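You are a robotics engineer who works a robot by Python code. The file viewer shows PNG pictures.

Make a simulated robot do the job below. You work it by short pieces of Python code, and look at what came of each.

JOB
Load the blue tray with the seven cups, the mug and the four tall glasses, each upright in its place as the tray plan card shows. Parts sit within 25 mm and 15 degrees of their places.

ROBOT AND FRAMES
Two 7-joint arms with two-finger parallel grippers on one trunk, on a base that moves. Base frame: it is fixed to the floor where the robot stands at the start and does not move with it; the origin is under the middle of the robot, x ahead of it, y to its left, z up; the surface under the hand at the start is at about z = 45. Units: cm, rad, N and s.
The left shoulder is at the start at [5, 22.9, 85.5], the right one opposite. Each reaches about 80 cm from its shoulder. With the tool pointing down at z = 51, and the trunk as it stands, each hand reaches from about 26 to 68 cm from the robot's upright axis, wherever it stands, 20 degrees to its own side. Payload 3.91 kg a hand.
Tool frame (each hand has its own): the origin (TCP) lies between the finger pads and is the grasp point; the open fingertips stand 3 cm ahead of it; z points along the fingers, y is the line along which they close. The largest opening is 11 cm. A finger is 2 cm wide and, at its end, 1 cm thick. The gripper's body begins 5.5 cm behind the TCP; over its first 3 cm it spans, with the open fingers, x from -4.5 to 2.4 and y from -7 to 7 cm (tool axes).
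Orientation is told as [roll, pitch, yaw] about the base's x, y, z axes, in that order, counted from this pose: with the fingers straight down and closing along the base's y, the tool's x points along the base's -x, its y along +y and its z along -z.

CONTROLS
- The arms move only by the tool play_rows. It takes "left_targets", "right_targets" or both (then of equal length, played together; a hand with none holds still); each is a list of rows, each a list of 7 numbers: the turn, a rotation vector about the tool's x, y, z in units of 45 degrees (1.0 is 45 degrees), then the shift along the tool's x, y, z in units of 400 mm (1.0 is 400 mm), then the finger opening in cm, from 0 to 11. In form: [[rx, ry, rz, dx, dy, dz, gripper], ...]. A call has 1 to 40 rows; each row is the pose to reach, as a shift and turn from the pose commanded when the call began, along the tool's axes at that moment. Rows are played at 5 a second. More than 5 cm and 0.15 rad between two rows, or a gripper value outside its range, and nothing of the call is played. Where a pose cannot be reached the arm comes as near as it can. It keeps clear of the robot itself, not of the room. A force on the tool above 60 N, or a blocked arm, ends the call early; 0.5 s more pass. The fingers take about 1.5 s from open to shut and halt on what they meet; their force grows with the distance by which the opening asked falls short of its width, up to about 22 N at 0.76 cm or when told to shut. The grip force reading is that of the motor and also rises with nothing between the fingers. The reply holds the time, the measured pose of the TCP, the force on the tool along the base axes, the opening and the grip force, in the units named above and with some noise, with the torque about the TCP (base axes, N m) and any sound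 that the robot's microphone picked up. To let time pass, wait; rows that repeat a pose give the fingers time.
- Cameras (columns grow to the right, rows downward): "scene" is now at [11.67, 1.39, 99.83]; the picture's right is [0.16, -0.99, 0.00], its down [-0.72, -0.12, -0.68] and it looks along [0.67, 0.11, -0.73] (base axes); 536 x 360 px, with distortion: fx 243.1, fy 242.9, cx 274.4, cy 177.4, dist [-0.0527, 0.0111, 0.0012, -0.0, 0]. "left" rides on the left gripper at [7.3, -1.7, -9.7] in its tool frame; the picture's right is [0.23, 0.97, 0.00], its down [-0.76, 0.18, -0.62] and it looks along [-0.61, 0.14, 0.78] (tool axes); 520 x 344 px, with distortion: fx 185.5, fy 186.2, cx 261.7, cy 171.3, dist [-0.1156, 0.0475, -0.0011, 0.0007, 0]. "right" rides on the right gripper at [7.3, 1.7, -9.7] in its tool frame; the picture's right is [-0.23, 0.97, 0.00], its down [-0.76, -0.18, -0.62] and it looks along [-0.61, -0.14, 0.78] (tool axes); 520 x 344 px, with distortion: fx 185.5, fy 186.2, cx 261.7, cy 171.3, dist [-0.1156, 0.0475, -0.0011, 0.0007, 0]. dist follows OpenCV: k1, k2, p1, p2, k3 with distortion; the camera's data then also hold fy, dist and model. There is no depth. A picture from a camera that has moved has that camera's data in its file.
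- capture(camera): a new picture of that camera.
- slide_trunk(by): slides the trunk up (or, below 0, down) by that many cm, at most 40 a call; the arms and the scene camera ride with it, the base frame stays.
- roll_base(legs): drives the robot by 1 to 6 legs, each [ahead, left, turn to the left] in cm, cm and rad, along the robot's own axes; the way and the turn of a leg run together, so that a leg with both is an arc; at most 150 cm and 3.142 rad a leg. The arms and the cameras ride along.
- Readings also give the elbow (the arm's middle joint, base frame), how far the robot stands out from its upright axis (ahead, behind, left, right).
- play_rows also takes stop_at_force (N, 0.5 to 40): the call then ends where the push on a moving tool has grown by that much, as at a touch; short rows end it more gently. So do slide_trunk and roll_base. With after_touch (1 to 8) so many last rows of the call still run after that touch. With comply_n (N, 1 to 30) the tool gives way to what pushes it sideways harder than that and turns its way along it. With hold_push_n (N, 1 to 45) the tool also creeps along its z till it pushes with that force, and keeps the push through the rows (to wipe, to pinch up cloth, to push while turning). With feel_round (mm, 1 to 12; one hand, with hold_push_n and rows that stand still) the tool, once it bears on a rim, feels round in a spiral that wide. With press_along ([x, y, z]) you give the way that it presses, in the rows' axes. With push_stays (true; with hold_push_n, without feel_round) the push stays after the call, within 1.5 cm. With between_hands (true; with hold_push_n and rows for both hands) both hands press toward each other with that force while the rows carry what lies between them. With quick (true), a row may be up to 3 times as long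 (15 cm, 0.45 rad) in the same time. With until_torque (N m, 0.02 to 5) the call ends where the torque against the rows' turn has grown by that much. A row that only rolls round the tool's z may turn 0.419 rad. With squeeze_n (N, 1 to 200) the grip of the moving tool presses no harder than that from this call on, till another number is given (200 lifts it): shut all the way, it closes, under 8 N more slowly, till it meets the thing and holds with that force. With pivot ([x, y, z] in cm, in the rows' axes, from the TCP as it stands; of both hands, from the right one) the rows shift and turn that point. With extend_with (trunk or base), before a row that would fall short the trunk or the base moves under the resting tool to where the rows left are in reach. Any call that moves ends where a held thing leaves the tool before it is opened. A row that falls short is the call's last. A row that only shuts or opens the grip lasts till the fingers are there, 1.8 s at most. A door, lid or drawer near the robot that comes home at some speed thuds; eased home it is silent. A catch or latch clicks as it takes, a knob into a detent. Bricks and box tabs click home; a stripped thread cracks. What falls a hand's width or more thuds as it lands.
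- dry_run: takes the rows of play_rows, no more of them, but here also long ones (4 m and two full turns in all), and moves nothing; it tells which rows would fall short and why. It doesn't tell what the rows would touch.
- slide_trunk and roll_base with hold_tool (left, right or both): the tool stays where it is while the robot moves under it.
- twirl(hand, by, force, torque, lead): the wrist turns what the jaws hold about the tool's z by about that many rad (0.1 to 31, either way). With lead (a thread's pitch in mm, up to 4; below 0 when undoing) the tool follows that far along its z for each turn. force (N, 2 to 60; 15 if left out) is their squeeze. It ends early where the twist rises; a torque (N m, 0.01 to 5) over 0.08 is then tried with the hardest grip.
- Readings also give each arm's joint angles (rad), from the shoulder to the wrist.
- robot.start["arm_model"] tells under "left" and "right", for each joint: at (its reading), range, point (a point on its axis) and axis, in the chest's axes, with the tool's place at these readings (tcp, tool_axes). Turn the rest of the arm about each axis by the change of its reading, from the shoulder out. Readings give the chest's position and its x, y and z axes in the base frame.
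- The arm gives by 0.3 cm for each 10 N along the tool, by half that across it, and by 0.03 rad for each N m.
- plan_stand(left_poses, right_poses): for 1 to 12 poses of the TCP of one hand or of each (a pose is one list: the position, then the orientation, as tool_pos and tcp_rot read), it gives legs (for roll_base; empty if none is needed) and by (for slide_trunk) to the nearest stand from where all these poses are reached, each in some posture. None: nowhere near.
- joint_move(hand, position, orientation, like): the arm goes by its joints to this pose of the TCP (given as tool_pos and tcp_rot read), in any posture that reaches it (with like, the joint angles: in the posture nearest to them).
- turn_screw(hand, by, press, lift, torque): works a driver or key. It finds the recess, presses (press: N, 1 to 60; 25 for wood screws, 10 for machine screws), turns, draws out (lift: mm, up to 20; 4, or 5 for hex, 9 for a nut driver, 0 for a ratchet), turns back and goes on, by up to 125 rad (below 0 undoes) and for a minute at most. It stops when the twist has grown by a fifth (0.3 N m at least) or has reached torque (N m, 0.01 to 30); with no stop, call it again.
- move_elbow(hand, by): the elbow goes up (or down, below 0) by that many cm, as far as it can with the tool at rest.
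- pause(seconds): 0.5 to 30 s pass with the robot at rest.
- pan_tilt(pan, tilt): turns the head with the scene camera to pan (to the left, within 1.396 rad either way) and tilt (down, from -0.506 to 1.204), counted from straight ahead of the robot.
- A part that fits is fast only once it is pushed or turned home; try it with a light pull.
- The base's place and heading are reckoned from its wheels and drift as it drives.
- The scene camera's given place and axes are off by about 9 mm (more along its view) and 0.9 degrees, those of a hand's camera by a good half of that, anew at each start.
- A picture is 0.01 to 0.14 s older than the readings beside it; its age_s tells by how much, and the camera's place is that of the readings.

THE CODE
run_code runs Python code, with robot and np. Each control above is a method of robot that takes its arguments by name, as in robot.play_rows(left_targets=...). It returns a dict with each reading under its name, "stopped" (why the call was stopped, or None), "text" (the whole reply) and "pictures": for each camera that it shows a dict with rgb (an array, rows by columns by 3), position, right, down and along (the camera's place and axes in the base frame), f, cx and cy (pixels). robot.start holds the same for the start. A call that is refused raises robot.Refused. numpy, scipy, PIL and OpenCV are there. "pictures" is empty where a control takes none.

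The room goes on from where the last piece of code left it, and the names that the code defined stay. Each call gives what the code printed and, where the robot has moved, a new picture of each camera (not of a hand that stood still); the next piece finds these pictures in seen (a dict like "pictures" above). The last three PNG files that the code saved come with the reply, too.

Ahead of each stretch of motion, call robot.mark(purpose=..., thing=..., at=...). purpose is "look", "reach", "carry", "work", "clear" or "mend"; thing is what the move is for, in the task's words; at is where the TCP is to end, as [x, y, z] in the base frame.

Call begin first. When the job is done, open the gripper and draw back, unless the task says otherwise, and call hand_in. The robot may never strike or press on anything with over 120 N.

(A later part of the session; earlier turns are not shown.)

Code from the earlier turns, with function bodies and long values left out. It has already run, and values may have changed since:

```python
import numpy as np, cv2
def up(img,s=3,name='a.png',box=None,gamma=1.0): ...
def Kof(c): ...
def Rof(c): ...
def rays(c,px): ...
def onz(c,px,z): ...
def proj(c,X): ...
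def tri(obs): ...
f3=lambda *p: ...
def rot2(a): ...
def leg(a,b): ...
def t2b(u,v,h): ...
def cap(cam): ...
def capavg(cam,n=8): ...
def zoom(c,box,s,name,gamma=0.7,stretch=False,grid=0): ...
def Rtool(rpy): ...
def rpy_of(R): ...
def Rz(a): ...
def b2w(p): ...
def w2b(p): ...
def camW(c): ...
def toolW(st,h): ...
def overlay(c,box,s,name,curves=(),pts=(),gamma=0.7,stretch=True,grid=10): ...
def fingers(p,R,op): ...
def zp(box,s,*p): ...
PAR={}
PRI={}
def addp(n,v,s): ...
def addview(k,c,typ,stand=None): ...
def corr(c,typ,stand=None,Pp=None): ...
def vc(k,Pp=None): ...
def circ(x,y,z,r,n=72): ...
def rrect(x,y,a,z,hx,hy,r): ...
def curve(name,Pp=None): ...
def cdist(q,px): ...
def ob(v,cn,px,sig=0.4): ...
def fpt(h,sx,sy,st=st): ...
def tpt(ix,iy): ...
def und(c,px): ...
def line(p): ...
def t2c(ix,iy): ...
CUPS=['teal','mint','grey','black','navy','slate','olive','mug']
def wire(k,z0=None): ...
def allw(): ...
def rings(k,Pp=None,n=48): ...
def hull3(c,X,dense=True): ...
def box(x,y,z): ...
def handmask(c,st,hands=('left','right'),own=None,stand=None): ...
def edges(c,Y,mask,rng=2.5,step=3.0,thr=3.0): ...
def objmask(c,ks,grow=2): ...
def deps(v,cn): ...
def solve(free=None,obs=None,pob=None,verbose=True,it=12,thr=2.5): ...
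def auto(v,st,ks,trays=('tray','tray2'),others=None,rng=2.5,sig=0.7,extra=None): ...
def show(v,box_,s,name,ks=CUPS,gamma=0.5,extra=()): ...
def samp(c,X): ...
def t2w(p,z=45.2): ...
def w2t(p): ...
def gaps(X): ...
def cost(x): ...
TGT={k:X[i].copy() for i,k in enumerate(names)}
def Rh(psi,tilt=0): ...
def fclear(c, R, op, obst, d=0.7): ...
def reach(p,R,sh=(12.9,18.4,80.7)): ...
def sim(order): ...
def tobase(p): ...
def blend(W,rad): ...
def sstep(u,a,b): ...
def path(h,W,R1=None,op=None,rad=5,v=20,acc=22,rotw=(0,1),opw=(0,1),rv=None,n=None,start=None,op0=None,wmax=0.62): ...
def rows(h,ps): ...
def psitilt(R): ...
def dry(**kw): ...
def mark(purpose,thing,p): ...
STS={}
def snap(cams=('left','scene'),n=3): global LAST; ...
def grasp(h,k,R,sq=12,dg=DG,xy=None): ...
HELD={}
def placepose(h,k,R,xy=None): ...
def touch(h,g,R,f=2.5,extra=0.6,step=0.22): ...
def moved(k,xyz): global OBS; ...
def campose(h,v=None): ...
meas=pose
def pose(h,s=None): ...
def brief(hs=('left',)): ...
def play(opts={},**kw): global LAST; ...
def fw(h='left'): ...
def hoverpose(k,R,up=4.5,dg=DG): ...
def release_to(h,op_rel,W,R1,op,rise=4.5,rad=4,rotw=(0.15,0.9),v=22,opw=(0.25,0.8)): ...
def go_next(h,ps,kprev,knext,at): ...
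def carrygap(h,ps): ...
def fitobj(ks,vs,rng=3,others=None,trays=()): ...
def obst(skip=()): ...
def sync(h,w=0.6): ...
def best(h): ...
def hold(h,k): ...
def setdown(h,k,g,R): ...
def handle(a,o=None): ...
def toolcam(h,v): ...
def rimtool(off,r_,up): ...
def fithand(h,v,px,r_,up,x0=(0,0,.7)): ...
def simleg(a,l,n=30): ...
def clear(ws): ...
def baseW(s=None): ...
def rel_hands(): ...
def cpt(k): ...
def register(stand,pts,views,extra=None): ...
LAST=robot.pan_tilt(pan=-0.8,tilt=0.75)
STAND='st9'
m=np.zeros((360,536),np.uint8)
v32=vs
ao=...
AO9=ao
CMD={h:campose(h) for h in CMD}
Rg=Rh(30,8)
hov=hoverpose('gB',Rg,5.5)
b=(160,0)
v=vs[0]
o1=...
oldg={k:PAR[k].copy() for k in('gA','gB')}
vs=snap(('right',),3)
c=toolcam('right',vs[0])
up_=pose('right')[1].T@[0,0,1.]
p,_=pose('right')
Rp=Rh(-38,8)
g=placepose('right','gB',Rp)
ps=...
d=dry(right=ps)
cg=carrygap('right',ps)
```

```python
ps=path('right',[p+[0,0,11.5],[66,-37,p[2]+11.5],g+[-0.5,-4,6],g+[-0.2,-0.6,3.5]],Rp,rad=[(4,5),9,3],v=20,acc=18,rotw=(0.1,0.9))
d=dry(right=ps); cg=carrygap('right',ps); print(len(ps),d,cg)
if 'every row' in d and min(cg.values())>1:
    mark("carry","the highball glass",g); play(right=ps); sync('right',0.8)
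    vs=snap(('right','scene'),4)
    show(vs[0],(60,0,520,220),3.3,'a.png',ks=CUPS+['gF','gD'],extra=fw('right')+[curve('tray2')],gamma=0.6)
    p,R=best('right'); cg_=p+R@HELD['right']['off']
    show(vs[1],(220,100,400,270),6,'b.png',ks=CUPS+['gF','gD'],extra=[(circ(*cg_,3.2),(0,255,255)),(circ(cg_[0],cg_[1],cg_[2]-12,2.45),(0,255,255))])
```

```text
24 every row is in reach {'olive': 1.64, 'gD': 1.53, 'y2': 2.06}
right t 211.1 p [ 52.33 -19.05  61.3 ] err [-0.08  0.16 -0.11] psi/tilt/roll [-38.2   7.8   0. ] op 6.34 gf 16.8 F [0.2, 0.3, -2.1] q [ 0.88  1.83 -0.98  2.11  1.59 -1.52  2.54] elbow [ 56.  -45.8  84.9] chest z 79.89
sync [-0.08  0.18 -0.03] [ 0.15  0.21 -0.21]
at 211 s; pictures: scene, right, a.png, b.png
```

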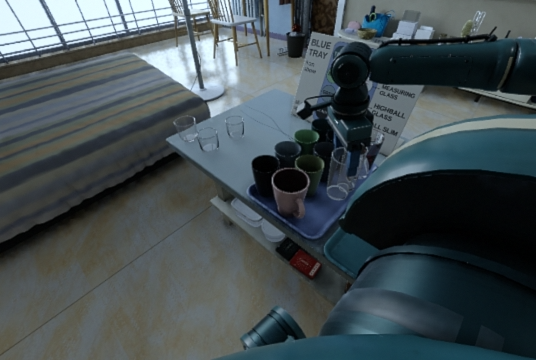

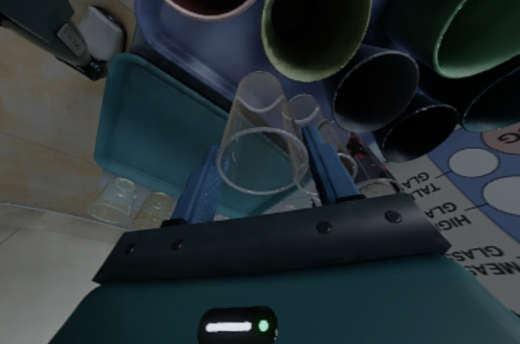

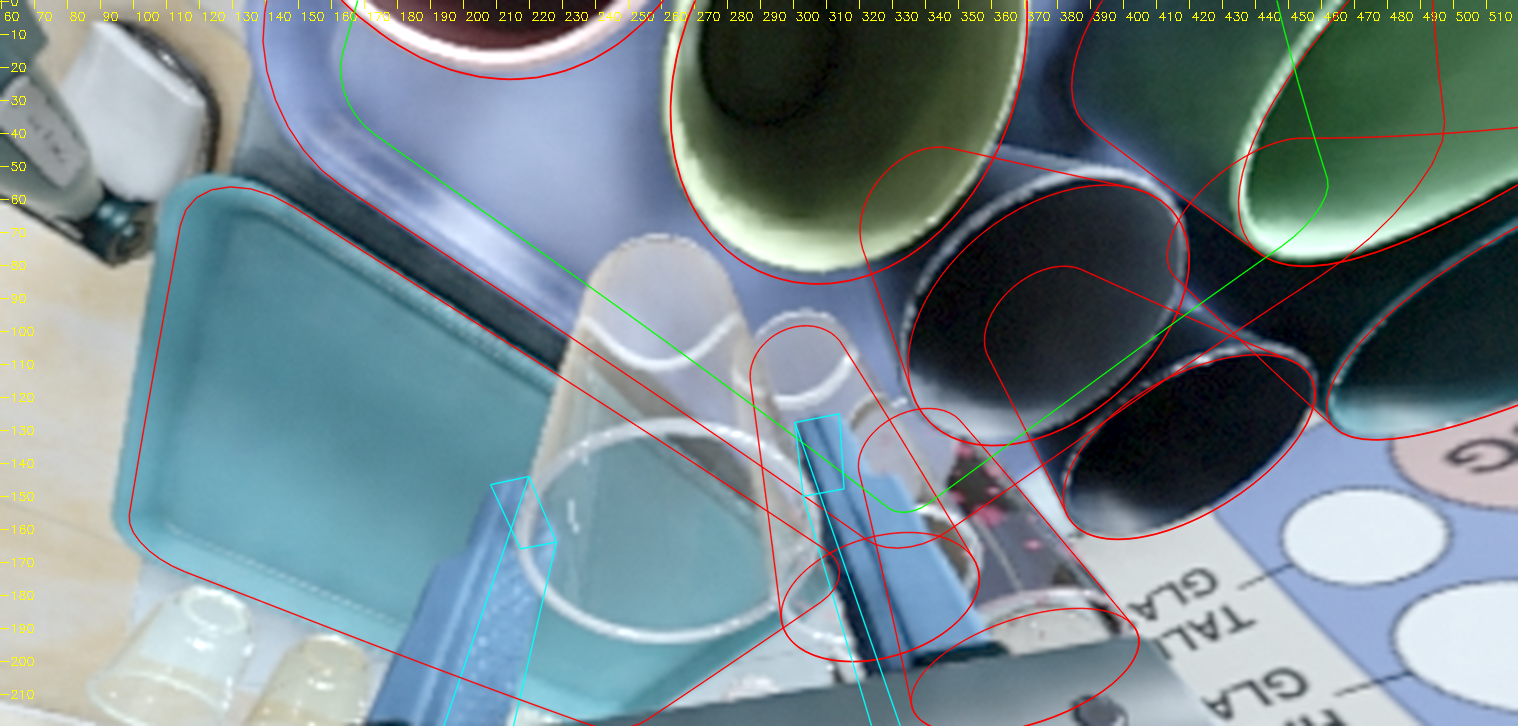

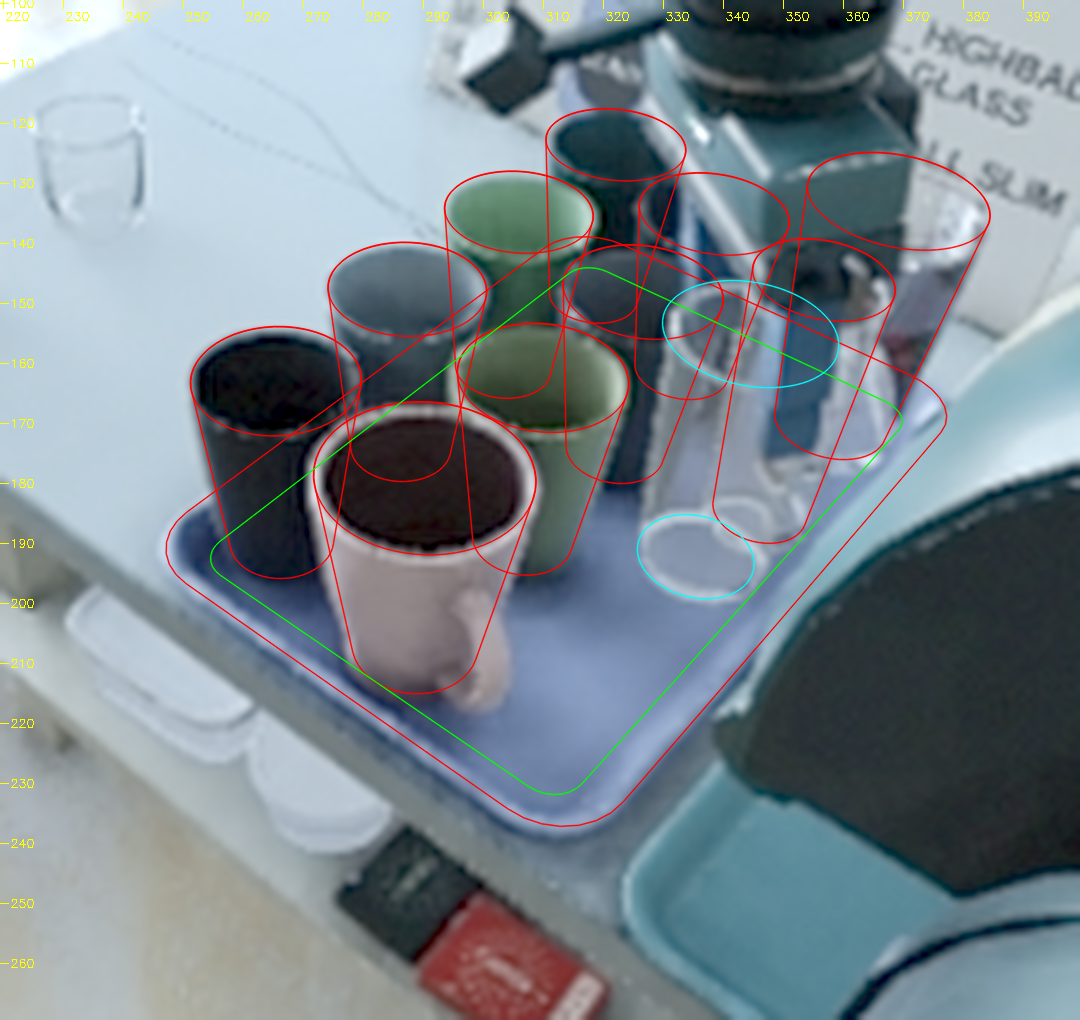

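```python
v=vs[0]; b=(60,0); v35=vs
o1=[(v,'rim:olive',zp(b,3.3,662,110,700,222,820,272,950,222,1012,115,1024,20),0.6),(v,'rim:slate',zp(b,3.3,900,340,950,245,1030,186,1110,168,1187,240,1160,330,1080,410,985,440,915,405),0.7),
    (v,'rim:mug',zp(b,3.3,400,32,500,66,600,32),0.7),(v,'rim:mint',zp(b,3.3,1232,200,1300,260,1400,240,1270,70),1.0),(v,'rim:navy',zp(b,3.3,1063,490,1130,395,1250,342,1314,385,1240,485,1120,537),0.8),
    (v,'tray2',zp(b,3.3,160,215,215,173,140,350,113,510,400,268,540,362),0.8)]
def rebase(f):
    e0=PAR[STAND].copy(); f(); e1=PAR[STAND]; Q=Rz(e1[2]-e0[2]); T=lambda p:Q@(p-[e0[0],e0[1],0])+[e1[0],e1[1],0]
    for h in CMD: print(h,'shift',T(CMD[h][0])-CMD[h][0]); CMD[h]=(T(CMD[h][0]),Q@CMD[h][1])
    return T
T=rebase(lambda:solve(['st9'],o1+[(a,b_,c_,d_*2.5) for a,b_,c_,d_ in AO9],[],it=12))
PAR['gA'][:3]=T(PAR['gA'][:3]); print('gA',PAR['gA'],oldg['gA'])
show(v,(60,0,520,220),3.3,'a.png',ks=CUPS+['gF','gD'],extra=[curve('tray2')],gamma=0.6)
p,R=best('right'); print(w2t(p+R@HELD['right']['off']))
```

```text
rms 0.7722937121302509
st9 [2.355, 0.391, -0.02] +- [0.02, 0.02, 0.0]
  big r37 rim:slate 2.62612332506814
  big r37 rim:mug 2.713446302234295
  big r37 tray2 3.273921539722849
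left shift [ 0.16 -0.34  0.  ]
right shift [ 0.19 -0.02  0.  ]
gA [ 90.53 -36.13  58.3    2.96   2.31] [ 90.97 -35.49  58.26   2.84   2.29]
[-3.04 -8.  ]
at 211 s; pictures: a.png
```

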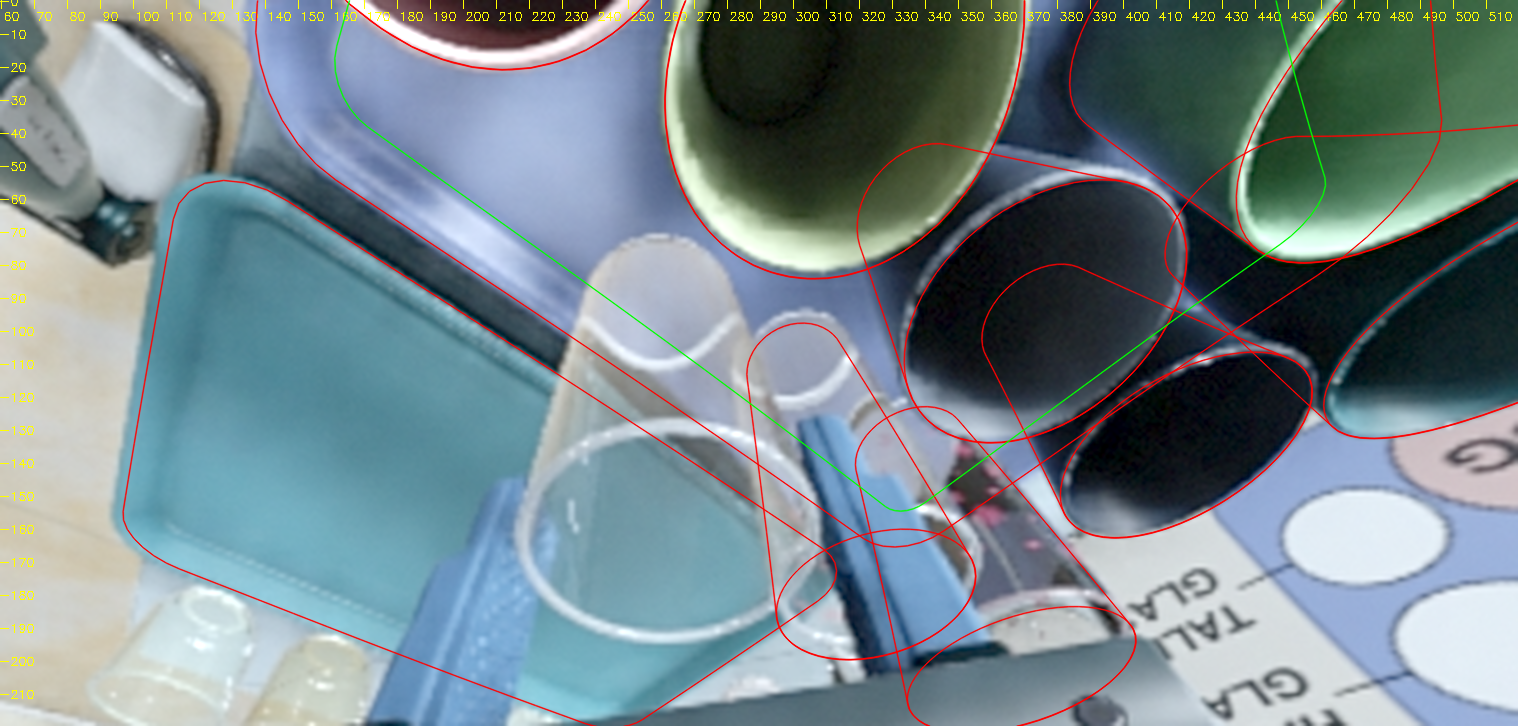

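```python
g=placepose('right','gB',Rp,TGT['gB']+[-0.15,0.15])
mark("carry","the highball glass",g)
ps=path('right',[g+[0,0,2.2],g+[0,0,1.0]],Rp,rad=1.0,v=6,acc=12); play(right=ps); sync('right',0.5)
setdown('right','gB',g,Rp); PAR['gB'][:2]+=[0.15,-0.15]
Rg=Rh(8,17); hov=hoverpose('gA',Rg,5.5)
ps=release_to('right',7.4,[[72,-35,67],hov+[-2,0,2],hov],Rg,8.6,rad=8,rise=5.5)
d=dry(right=ps); print(len(ps),d); print(np.array([x[0] for x in ps[:9]]))
if 'every row' in d and abs(meas('right')[0][2]-g[2])<0.45:
    go_next('right',ps,"the highball glass","the tall slim glass",hov-[0,0,5.5]); sync('right')
    vs=snap(('right','scene'),5)
    zoom(vc(vs[0]),(190,10,330,160),8,'a.png',1.0,True,10)
    show(vs[0],(130,0,430,220),4,'b.png',ks=['gA'],extra=fw('right'),gamma=0.8); show(vs[1],(220,100,400,270),6,'c.png',ks=CUPS+['gF','gD','gB'])
```

```text
right t 212.6 p [ 52.47 -18.51  58.98] err [ 0.01 -0.04  0.07] psi/tilt/roll [-38.    7.8   0.1] op 6.34 gf 17.1 F [0.0, 0.6, -1.0] q [ 0.84  1.79 -1.02  2.09  1.54 -1.47  2.55] elbow [ 56.1 -44.7  84. ] chest z 79.89
sync [-0.01 -0.    0.1 ] [0.25 0.22 0.08]
right t 214.3 p [ 52.55 -18.4   57.83] err [ 0.09  0.06 -0.25] psi/tilt/roll [-37.9   8.2  -0.1] op 6.34 gf 16.7 F [0.6, -1.7, -1.8] q [ 0.83  1.77 -1.03  2.08  1.52 -1.45  2.56] elbow [ 56.1 -44.3  83.7] chest z 79.89
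STOPPED stopped in row 6 (right hand): the force on the tool changed by as much as was asked; the commanded pose now l
gB on tray [-3.03 -7.35] aim [-2.95 -7.55] rim z 57.39698249128407
20 every row is in reach
[[ 52.46 -18.46  58.08]
 [ 52.46 -18.46  58.52]
 [ 52.46 -18.46  59.83]
 [ 52.46 -18.46  61.88]
 [ 52.72 -18.69  63.54]
 [ 54.02 -19.79  64.63]
 [ 56.18 -21.61  65.33]
 [ 59.06 -24.05  65.73]
 [ 62.39 -26.86  66.06]]
right t 214.9 p [ 52.56 -18.39  57.81] err [ 0.1   0.07 -0.27] psi/tilt/roll [-37.9   8.2  -0.1] op 7.4 gf 0.0 F [-0.8, 0.8, 0.1] q [ 0.82  1.77 -1.03  2.08  1.52 -1.45  2.56] elbow [ 56.1 -44.3  83.7] chest z 79.89
right t 219.0 p [ 90.35 -36.14  64.42] err [ 0.02  0.02 -0.05] psi/tilt/roll [ 7.9 17.  -0.1] op 8.52 gf 0.1 F [-0.7, -0.2, 0.2] q [ 1.12  1.86 -1.32  0.77  1.7  -1.25  0.34] elbow [ 55.7 -48.   83.3] chest z 79.77
sync [-0.06 -0.05 -0.03] [-0.1   0.06 -0.1 ]
at 219 s; pictures: scene, right, a.png, b.png, c.png
```

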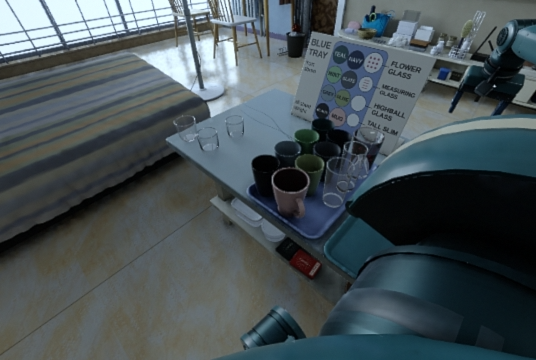

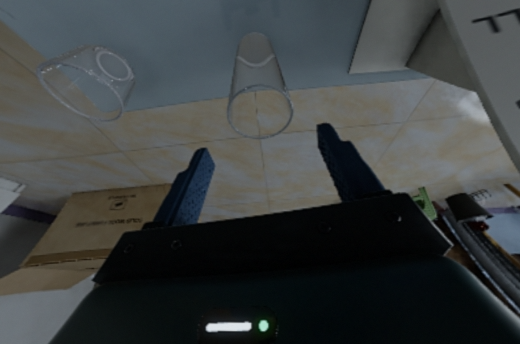

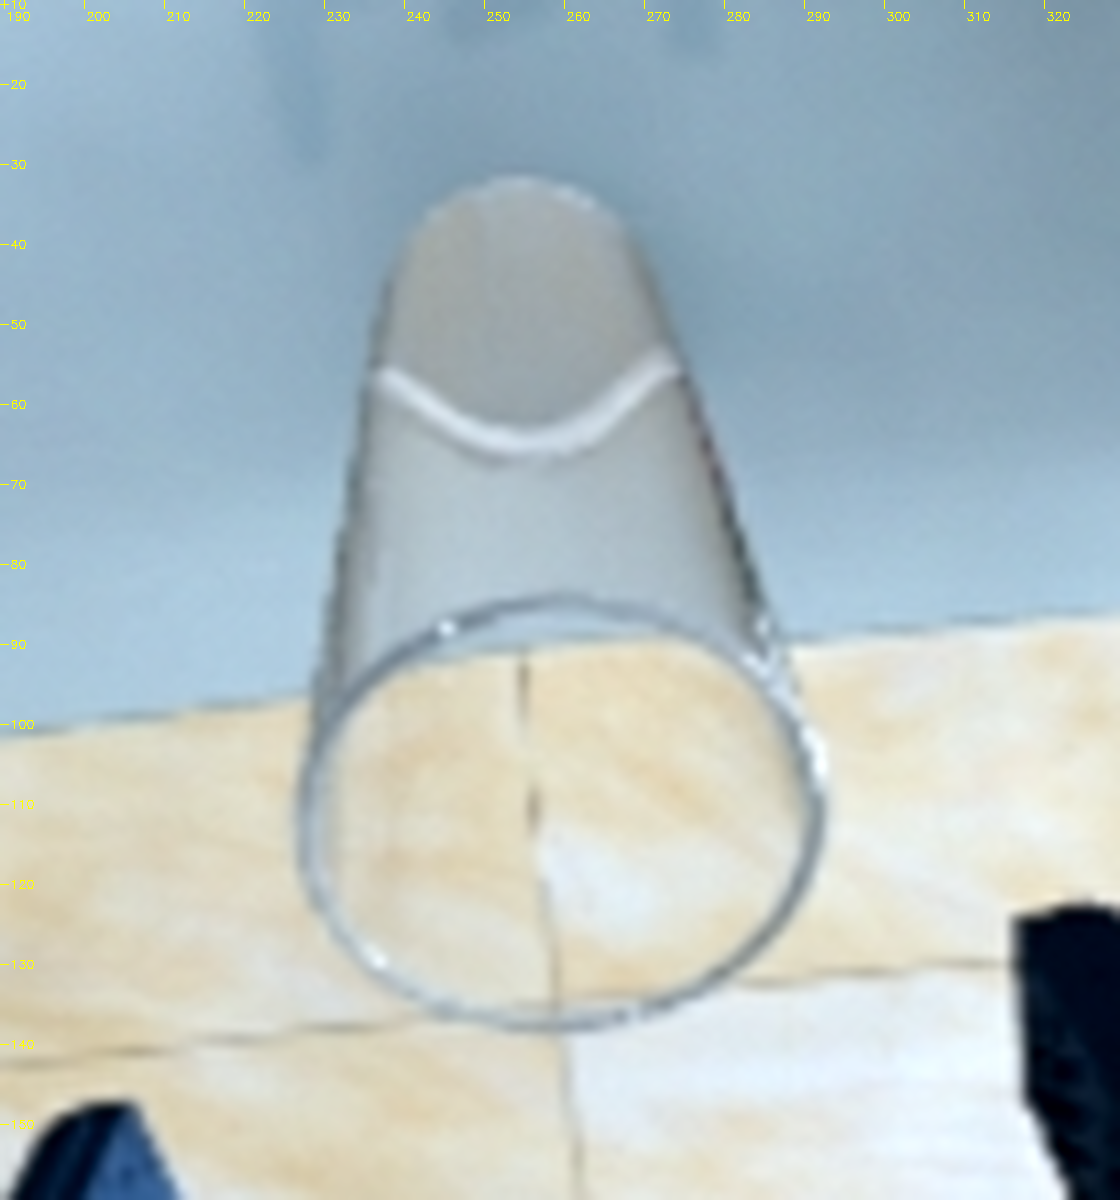

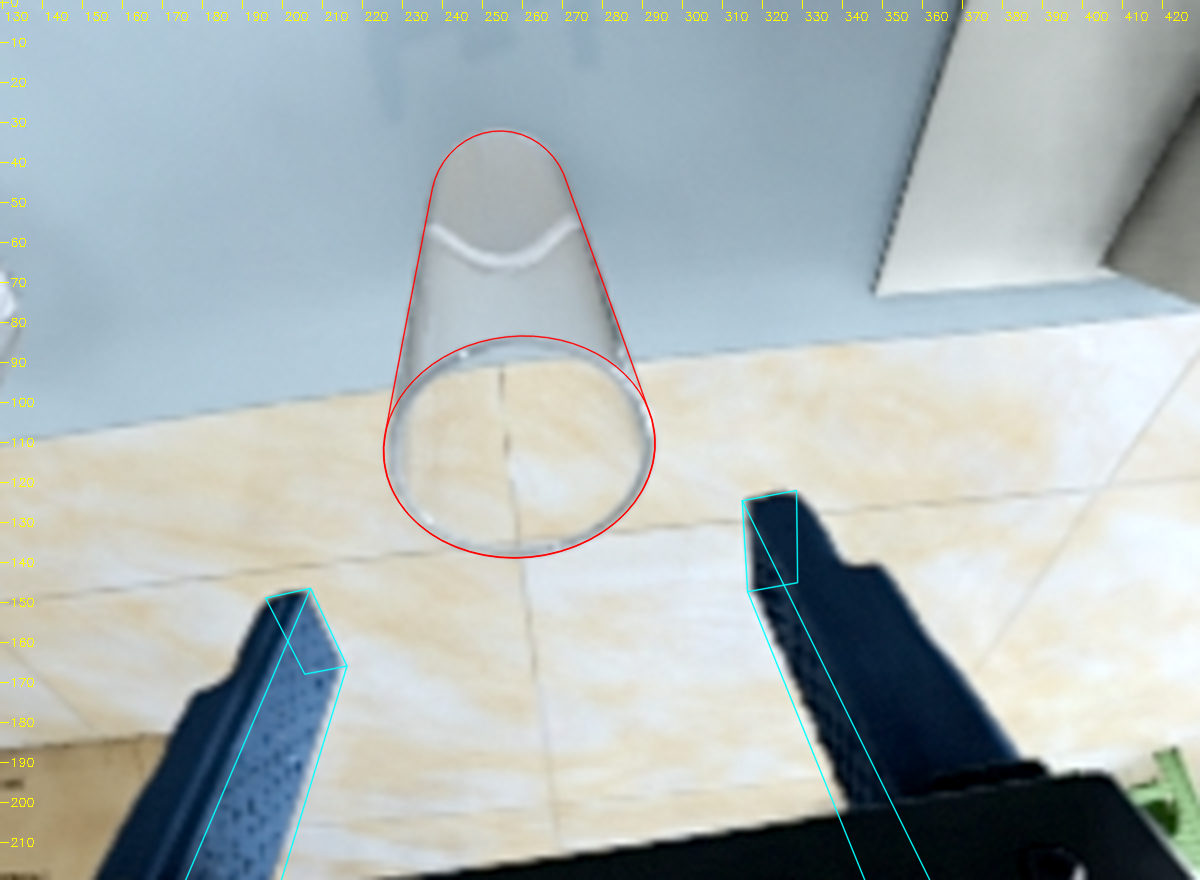

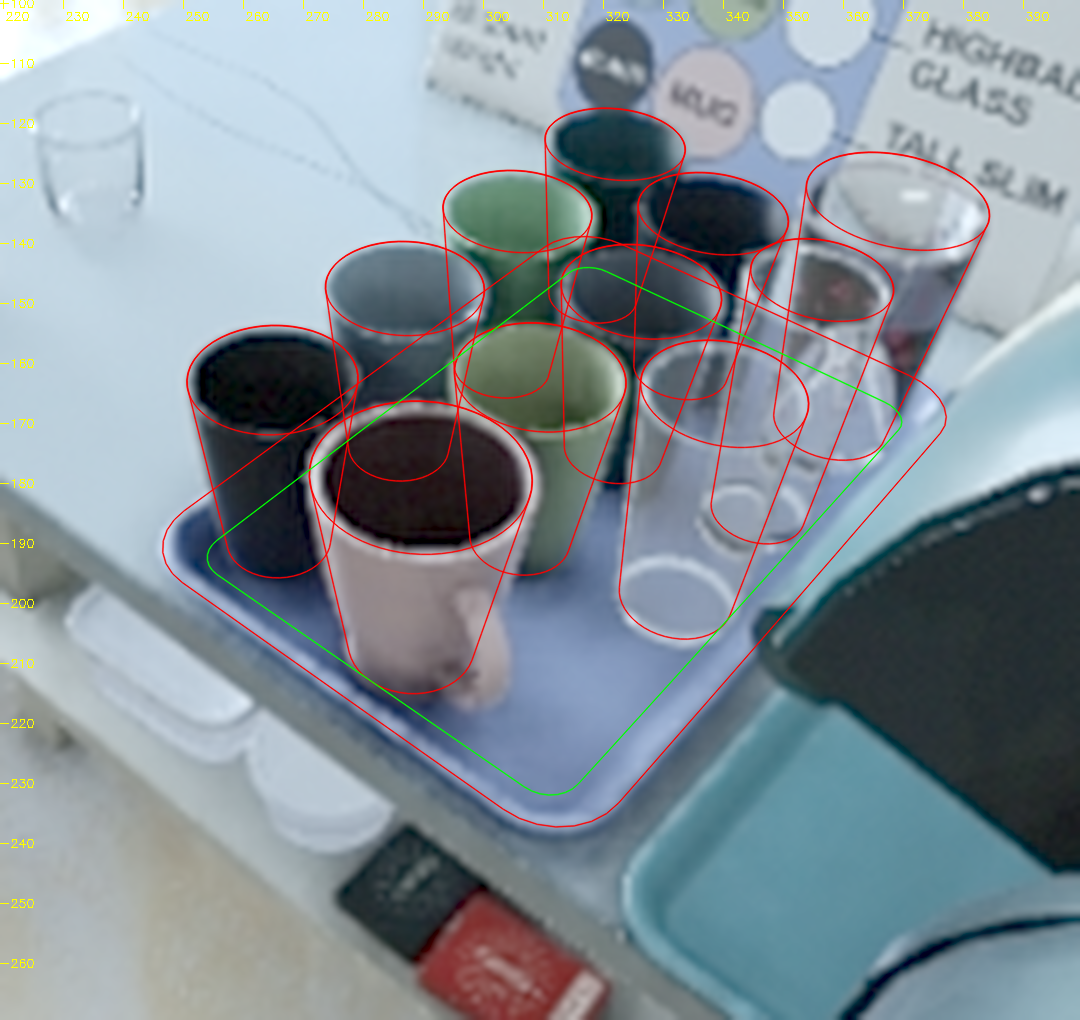

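```python
PAR['gA'][3]=2.88; TGT['gA']=np.array([-10.0,-7.7])
g=grasp('right','gA',Rg,sq=18); hold('right','gA'); sync('right',0.4)
vs=snap(('right',),3); c=toolcam('right',vs[0]); up_=pose('right')[1].T@[0,0,1.]
overlay(c,(180,40,340,210),6,'a.png',[rimtool(HELD['right']['off'],2.88,up_)],gamma=0.8)
p,_=pose('right'); Rp=Rh(-18,17); g=placepose('right','gA',Rp,TGT['gA']+[-0.15,0.15])
print([(a,fclear(t2w(TGT['gA'],58.6)[0],Rh(a,17),6.9,obst(['gA']))) for a in(-40,-30,-20,-10,0)])
ps=path('right',[p+[-0.5,0,12],[62,-35,p[2]+12],g+[-0.3,-4.5,6],g+[0,-0.3,2.5]],Rp,rad=[(4,5),9,3.5],v=20,acc=18,rotw=(0.1,0.9))
d=dry(right=ps); cg=carrygap('right',ps); print(len(ps),d,cg)
if 5.4<LAST['right_opening']<6.1 and 'every row' in d and min(cg.values())>0.7:
    mark("carry","the tall slim glass",g); play(right=ps); sync('right',0.8)
    vs=snap(('right','scene'),4)
    p,R=best('right'); cg_=p+R@HELD['right']['off']; print(w2t(cg_))
    ex=[(circ(*cg_,2.88),(0,255,255)),(circ(cg_[0],cg_[1],cg_[2]-13.3,2.3),(0,255,255))]
    show(vs[0],(60,0,520,220),3.3,'b.png',ks=CUPS+['gF','gD','gB'],extra=ex+[curve('tray2')],gamma=0.6)
    show(vs[1],(220,100,400,270),6,'c.png',ks=CUPS+['gF','gD','gB'],extra=ex)
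```

```text
right t 221.7 p [ 90.32 -36.29  58.96] err [-0.01 -0.13 -0.01] psi/tilt/roll [ 7.8 17.1  0.1] op 5.75 gf 16.5 F [0.6, -1.0, 2.8] q [ 1.18  1.83 -1.58  0.76  1.82 -1.1   0.34] elbow [ 55.9 -47.1  81.9] chest z 79.78
offset [-0.03  0.08  0.74]
sync [-0.05 -0.12  0.04] [ 0.01 -0.02 -0.16]
[(-40, (0.45, 'gB')), (-30, (1.19, 'gB')), (-20, (1.82, 'gB')), (-10, (2.47, 'gB')), (0, (3.13, 'gB'))]
25 every row is in reach {'mug': 0.92, 'gB': 1.36}
right t 227.0 p [ 45.35 -19.07  61.66] err [ 0.04 -0.04 -0.13] psi/tilt/roll [-17.8  17.2  -0.1] op 5.75 gf 17.0 F [0.7, 0.9, -1.4] q [ 0.75  1.62 -0.77  2.34  1.42 -1.78  2.57] elbow [ 56.3 -40.8  81.1] chest z 79.99
sync [ 0.03  0.01 -0.08] [-0.08 -0.08  0.15]
[-10.13  -7.85]
at 227 s; pictures: scene, right, a.png, b.png, c.png
```

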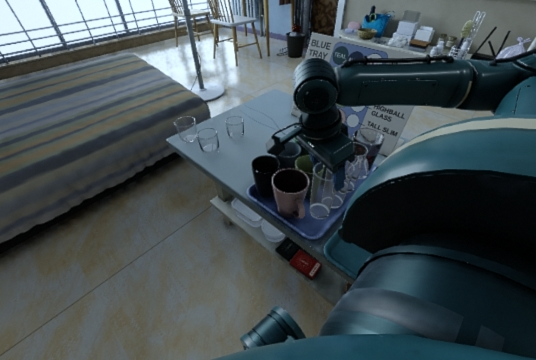

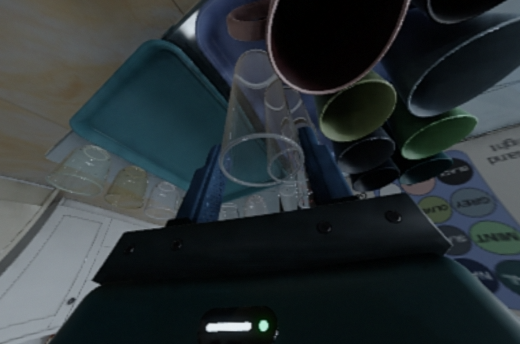

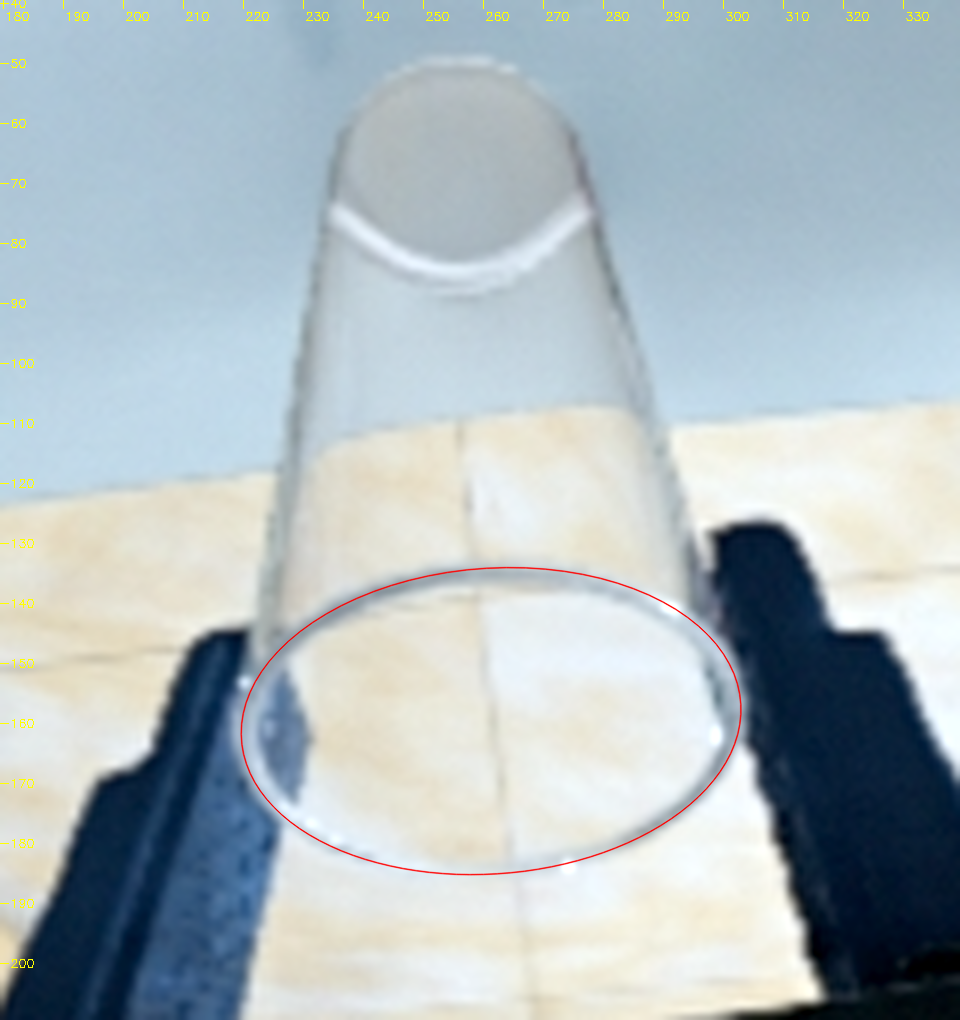

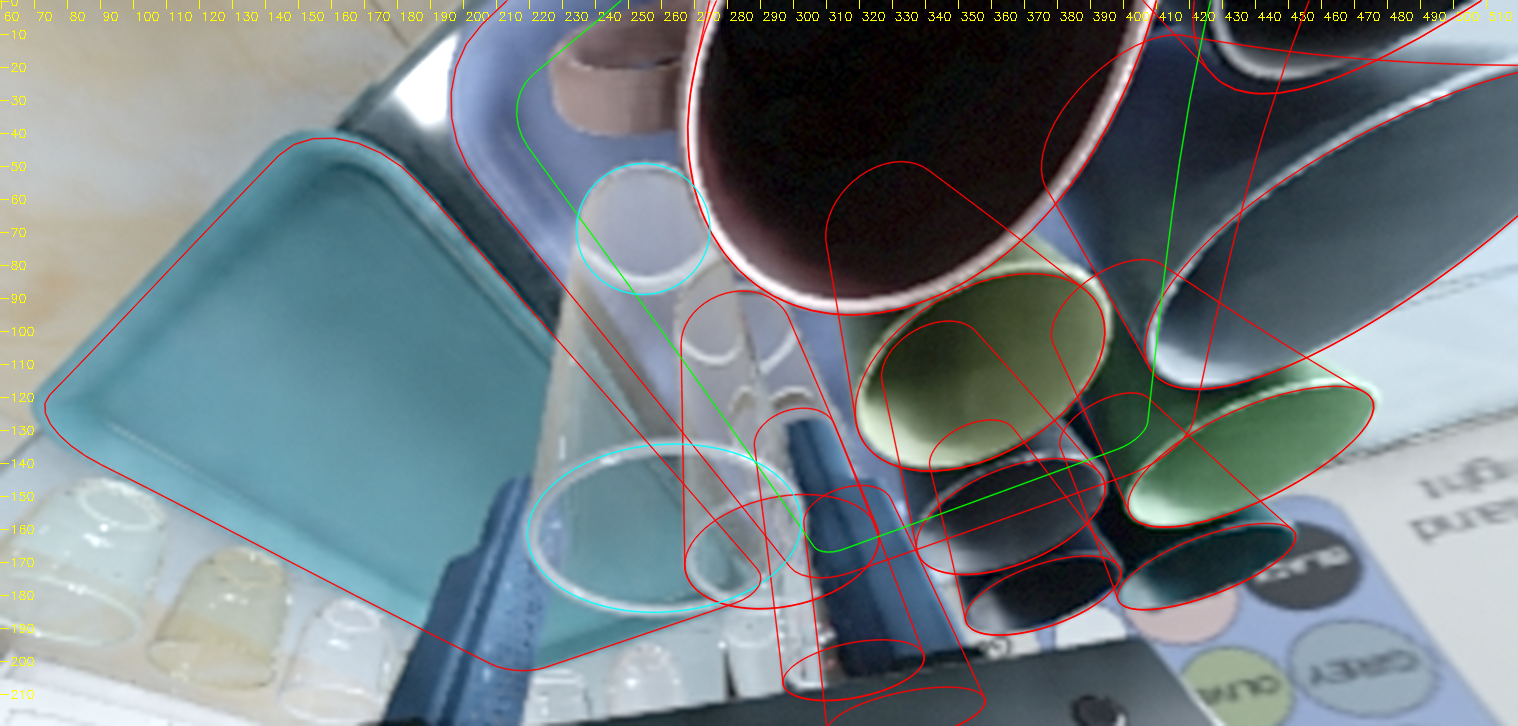

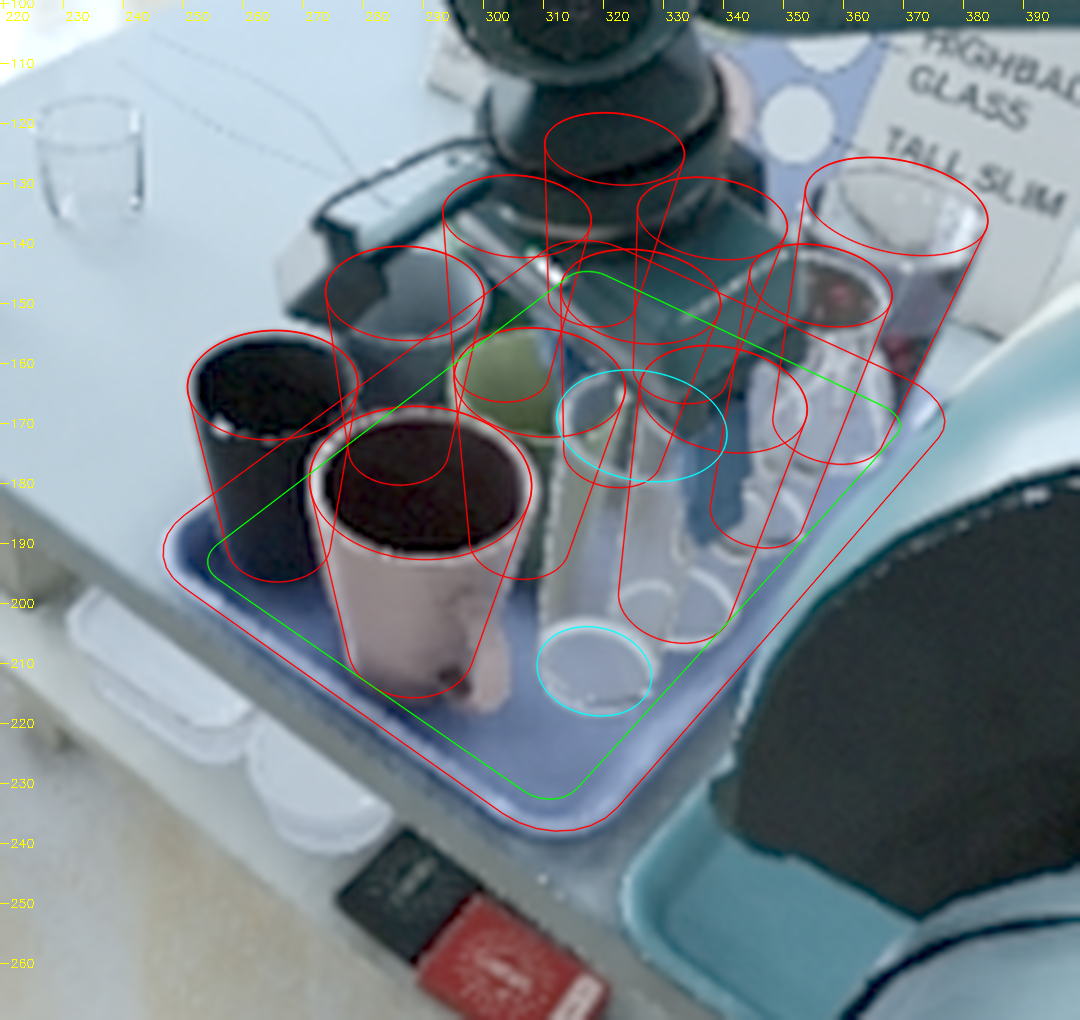

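```python
g=placepose('right','gA',Rp,[-10.15,-7.65])
mark("carry","the tall slim glass",g)
ps=path('right',[g+[0,0,1.7],g+[0,0,1.0]],Rp,rad=0.6,v=5,acc=12); play(right=ps); sync('right',0.5)
setdown('right','gA',g,Rp)
p,R=pose('right'); end=[47,-26,78]
ps=[(p,R,7.0)]+path('right',[p+[0,0,9],end],Rh(35,12),11.0,rad=[(4,6)],rotw=(0.25,1),opw=(0.35,0.95),op0=7.0,v=18)
d=dry(right=ps); print(len(ps),d)
if 'every row' in d and abs(meas('right')[0][2]-g[2])<0.45:
    mark("clear","the tall slim glass",end); play(right=ps); sync('right')
    vs=snap(('right','scene'),8); vE=vs
    ALL=CUPS+['gF','gD','gB','gA']
    zoom(vc(vs[0]),(180,0,480,220),5,'a.png',0.6,True,10)
    show(vs[0],(180,0,480,220),5,'b.png',ks=ALL,gamma=0.6)
    zoom(vc(vs[1]),(150,20,450,270),5,'c.png',0.6,True,10)
```

```text
right t 228.0 p [ 45.28 -18.85  60.23] err [-0.03 -0.02 -0.06] psi/tilt/roll [-17.8  17.2  -0.1] op 5.75 gf 16.8 F [-0.1, -0.6, -1.8] q [ 0.72  1.6  -0.8   2.33  1.38 -1.75  2.59] elbow [ 56.5 -40.1  80.6] chest z 79.99
sync [-0.08  0.02 -0.07] [-0.08 -0.07  0.12]
right t 229.6 p [ 45.37 -18.92  59.32] err [ 0.06 -0.09 -0.08] psi/tilt/roll [-17.9  17.    0.1] op 5.72 gf 16.7 F [0.7, 0.8, -1.3] q [ 0.7   1.6  -0.82  2.33  1.35 -1.72  2.59] elbow [ 56.9 -40.4  80.4] chest z 79.98
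STOPPED stopped in row 6 (right hand): the force on the tool changed by as much as was asked; the commanded pose now l
gA on tray [-10.1   -7.69] aim [-10.   -7.7] rim z 58.67727513479399
15 every row is in reach
right t 233.2 p [ 46.97 -26.2   77.93] err [-0.03 -0.2  -0.07] psi/tilt/roll [35.  12.1  0.1] op 10.85 gf 0.0 F [0.4, 0.2, -0.7] q [ 1.11  2.15 -0.56  2.35  1.99 -1.74  1.3 ] elbow [ 52.1 -55.3  88.5] chest z 79.89
sync [-0.02 -0.15 -0.03] [0.07 0.02 0.05]
at 233 s; pictures: scene, right, a.png, b.png, c.png
```

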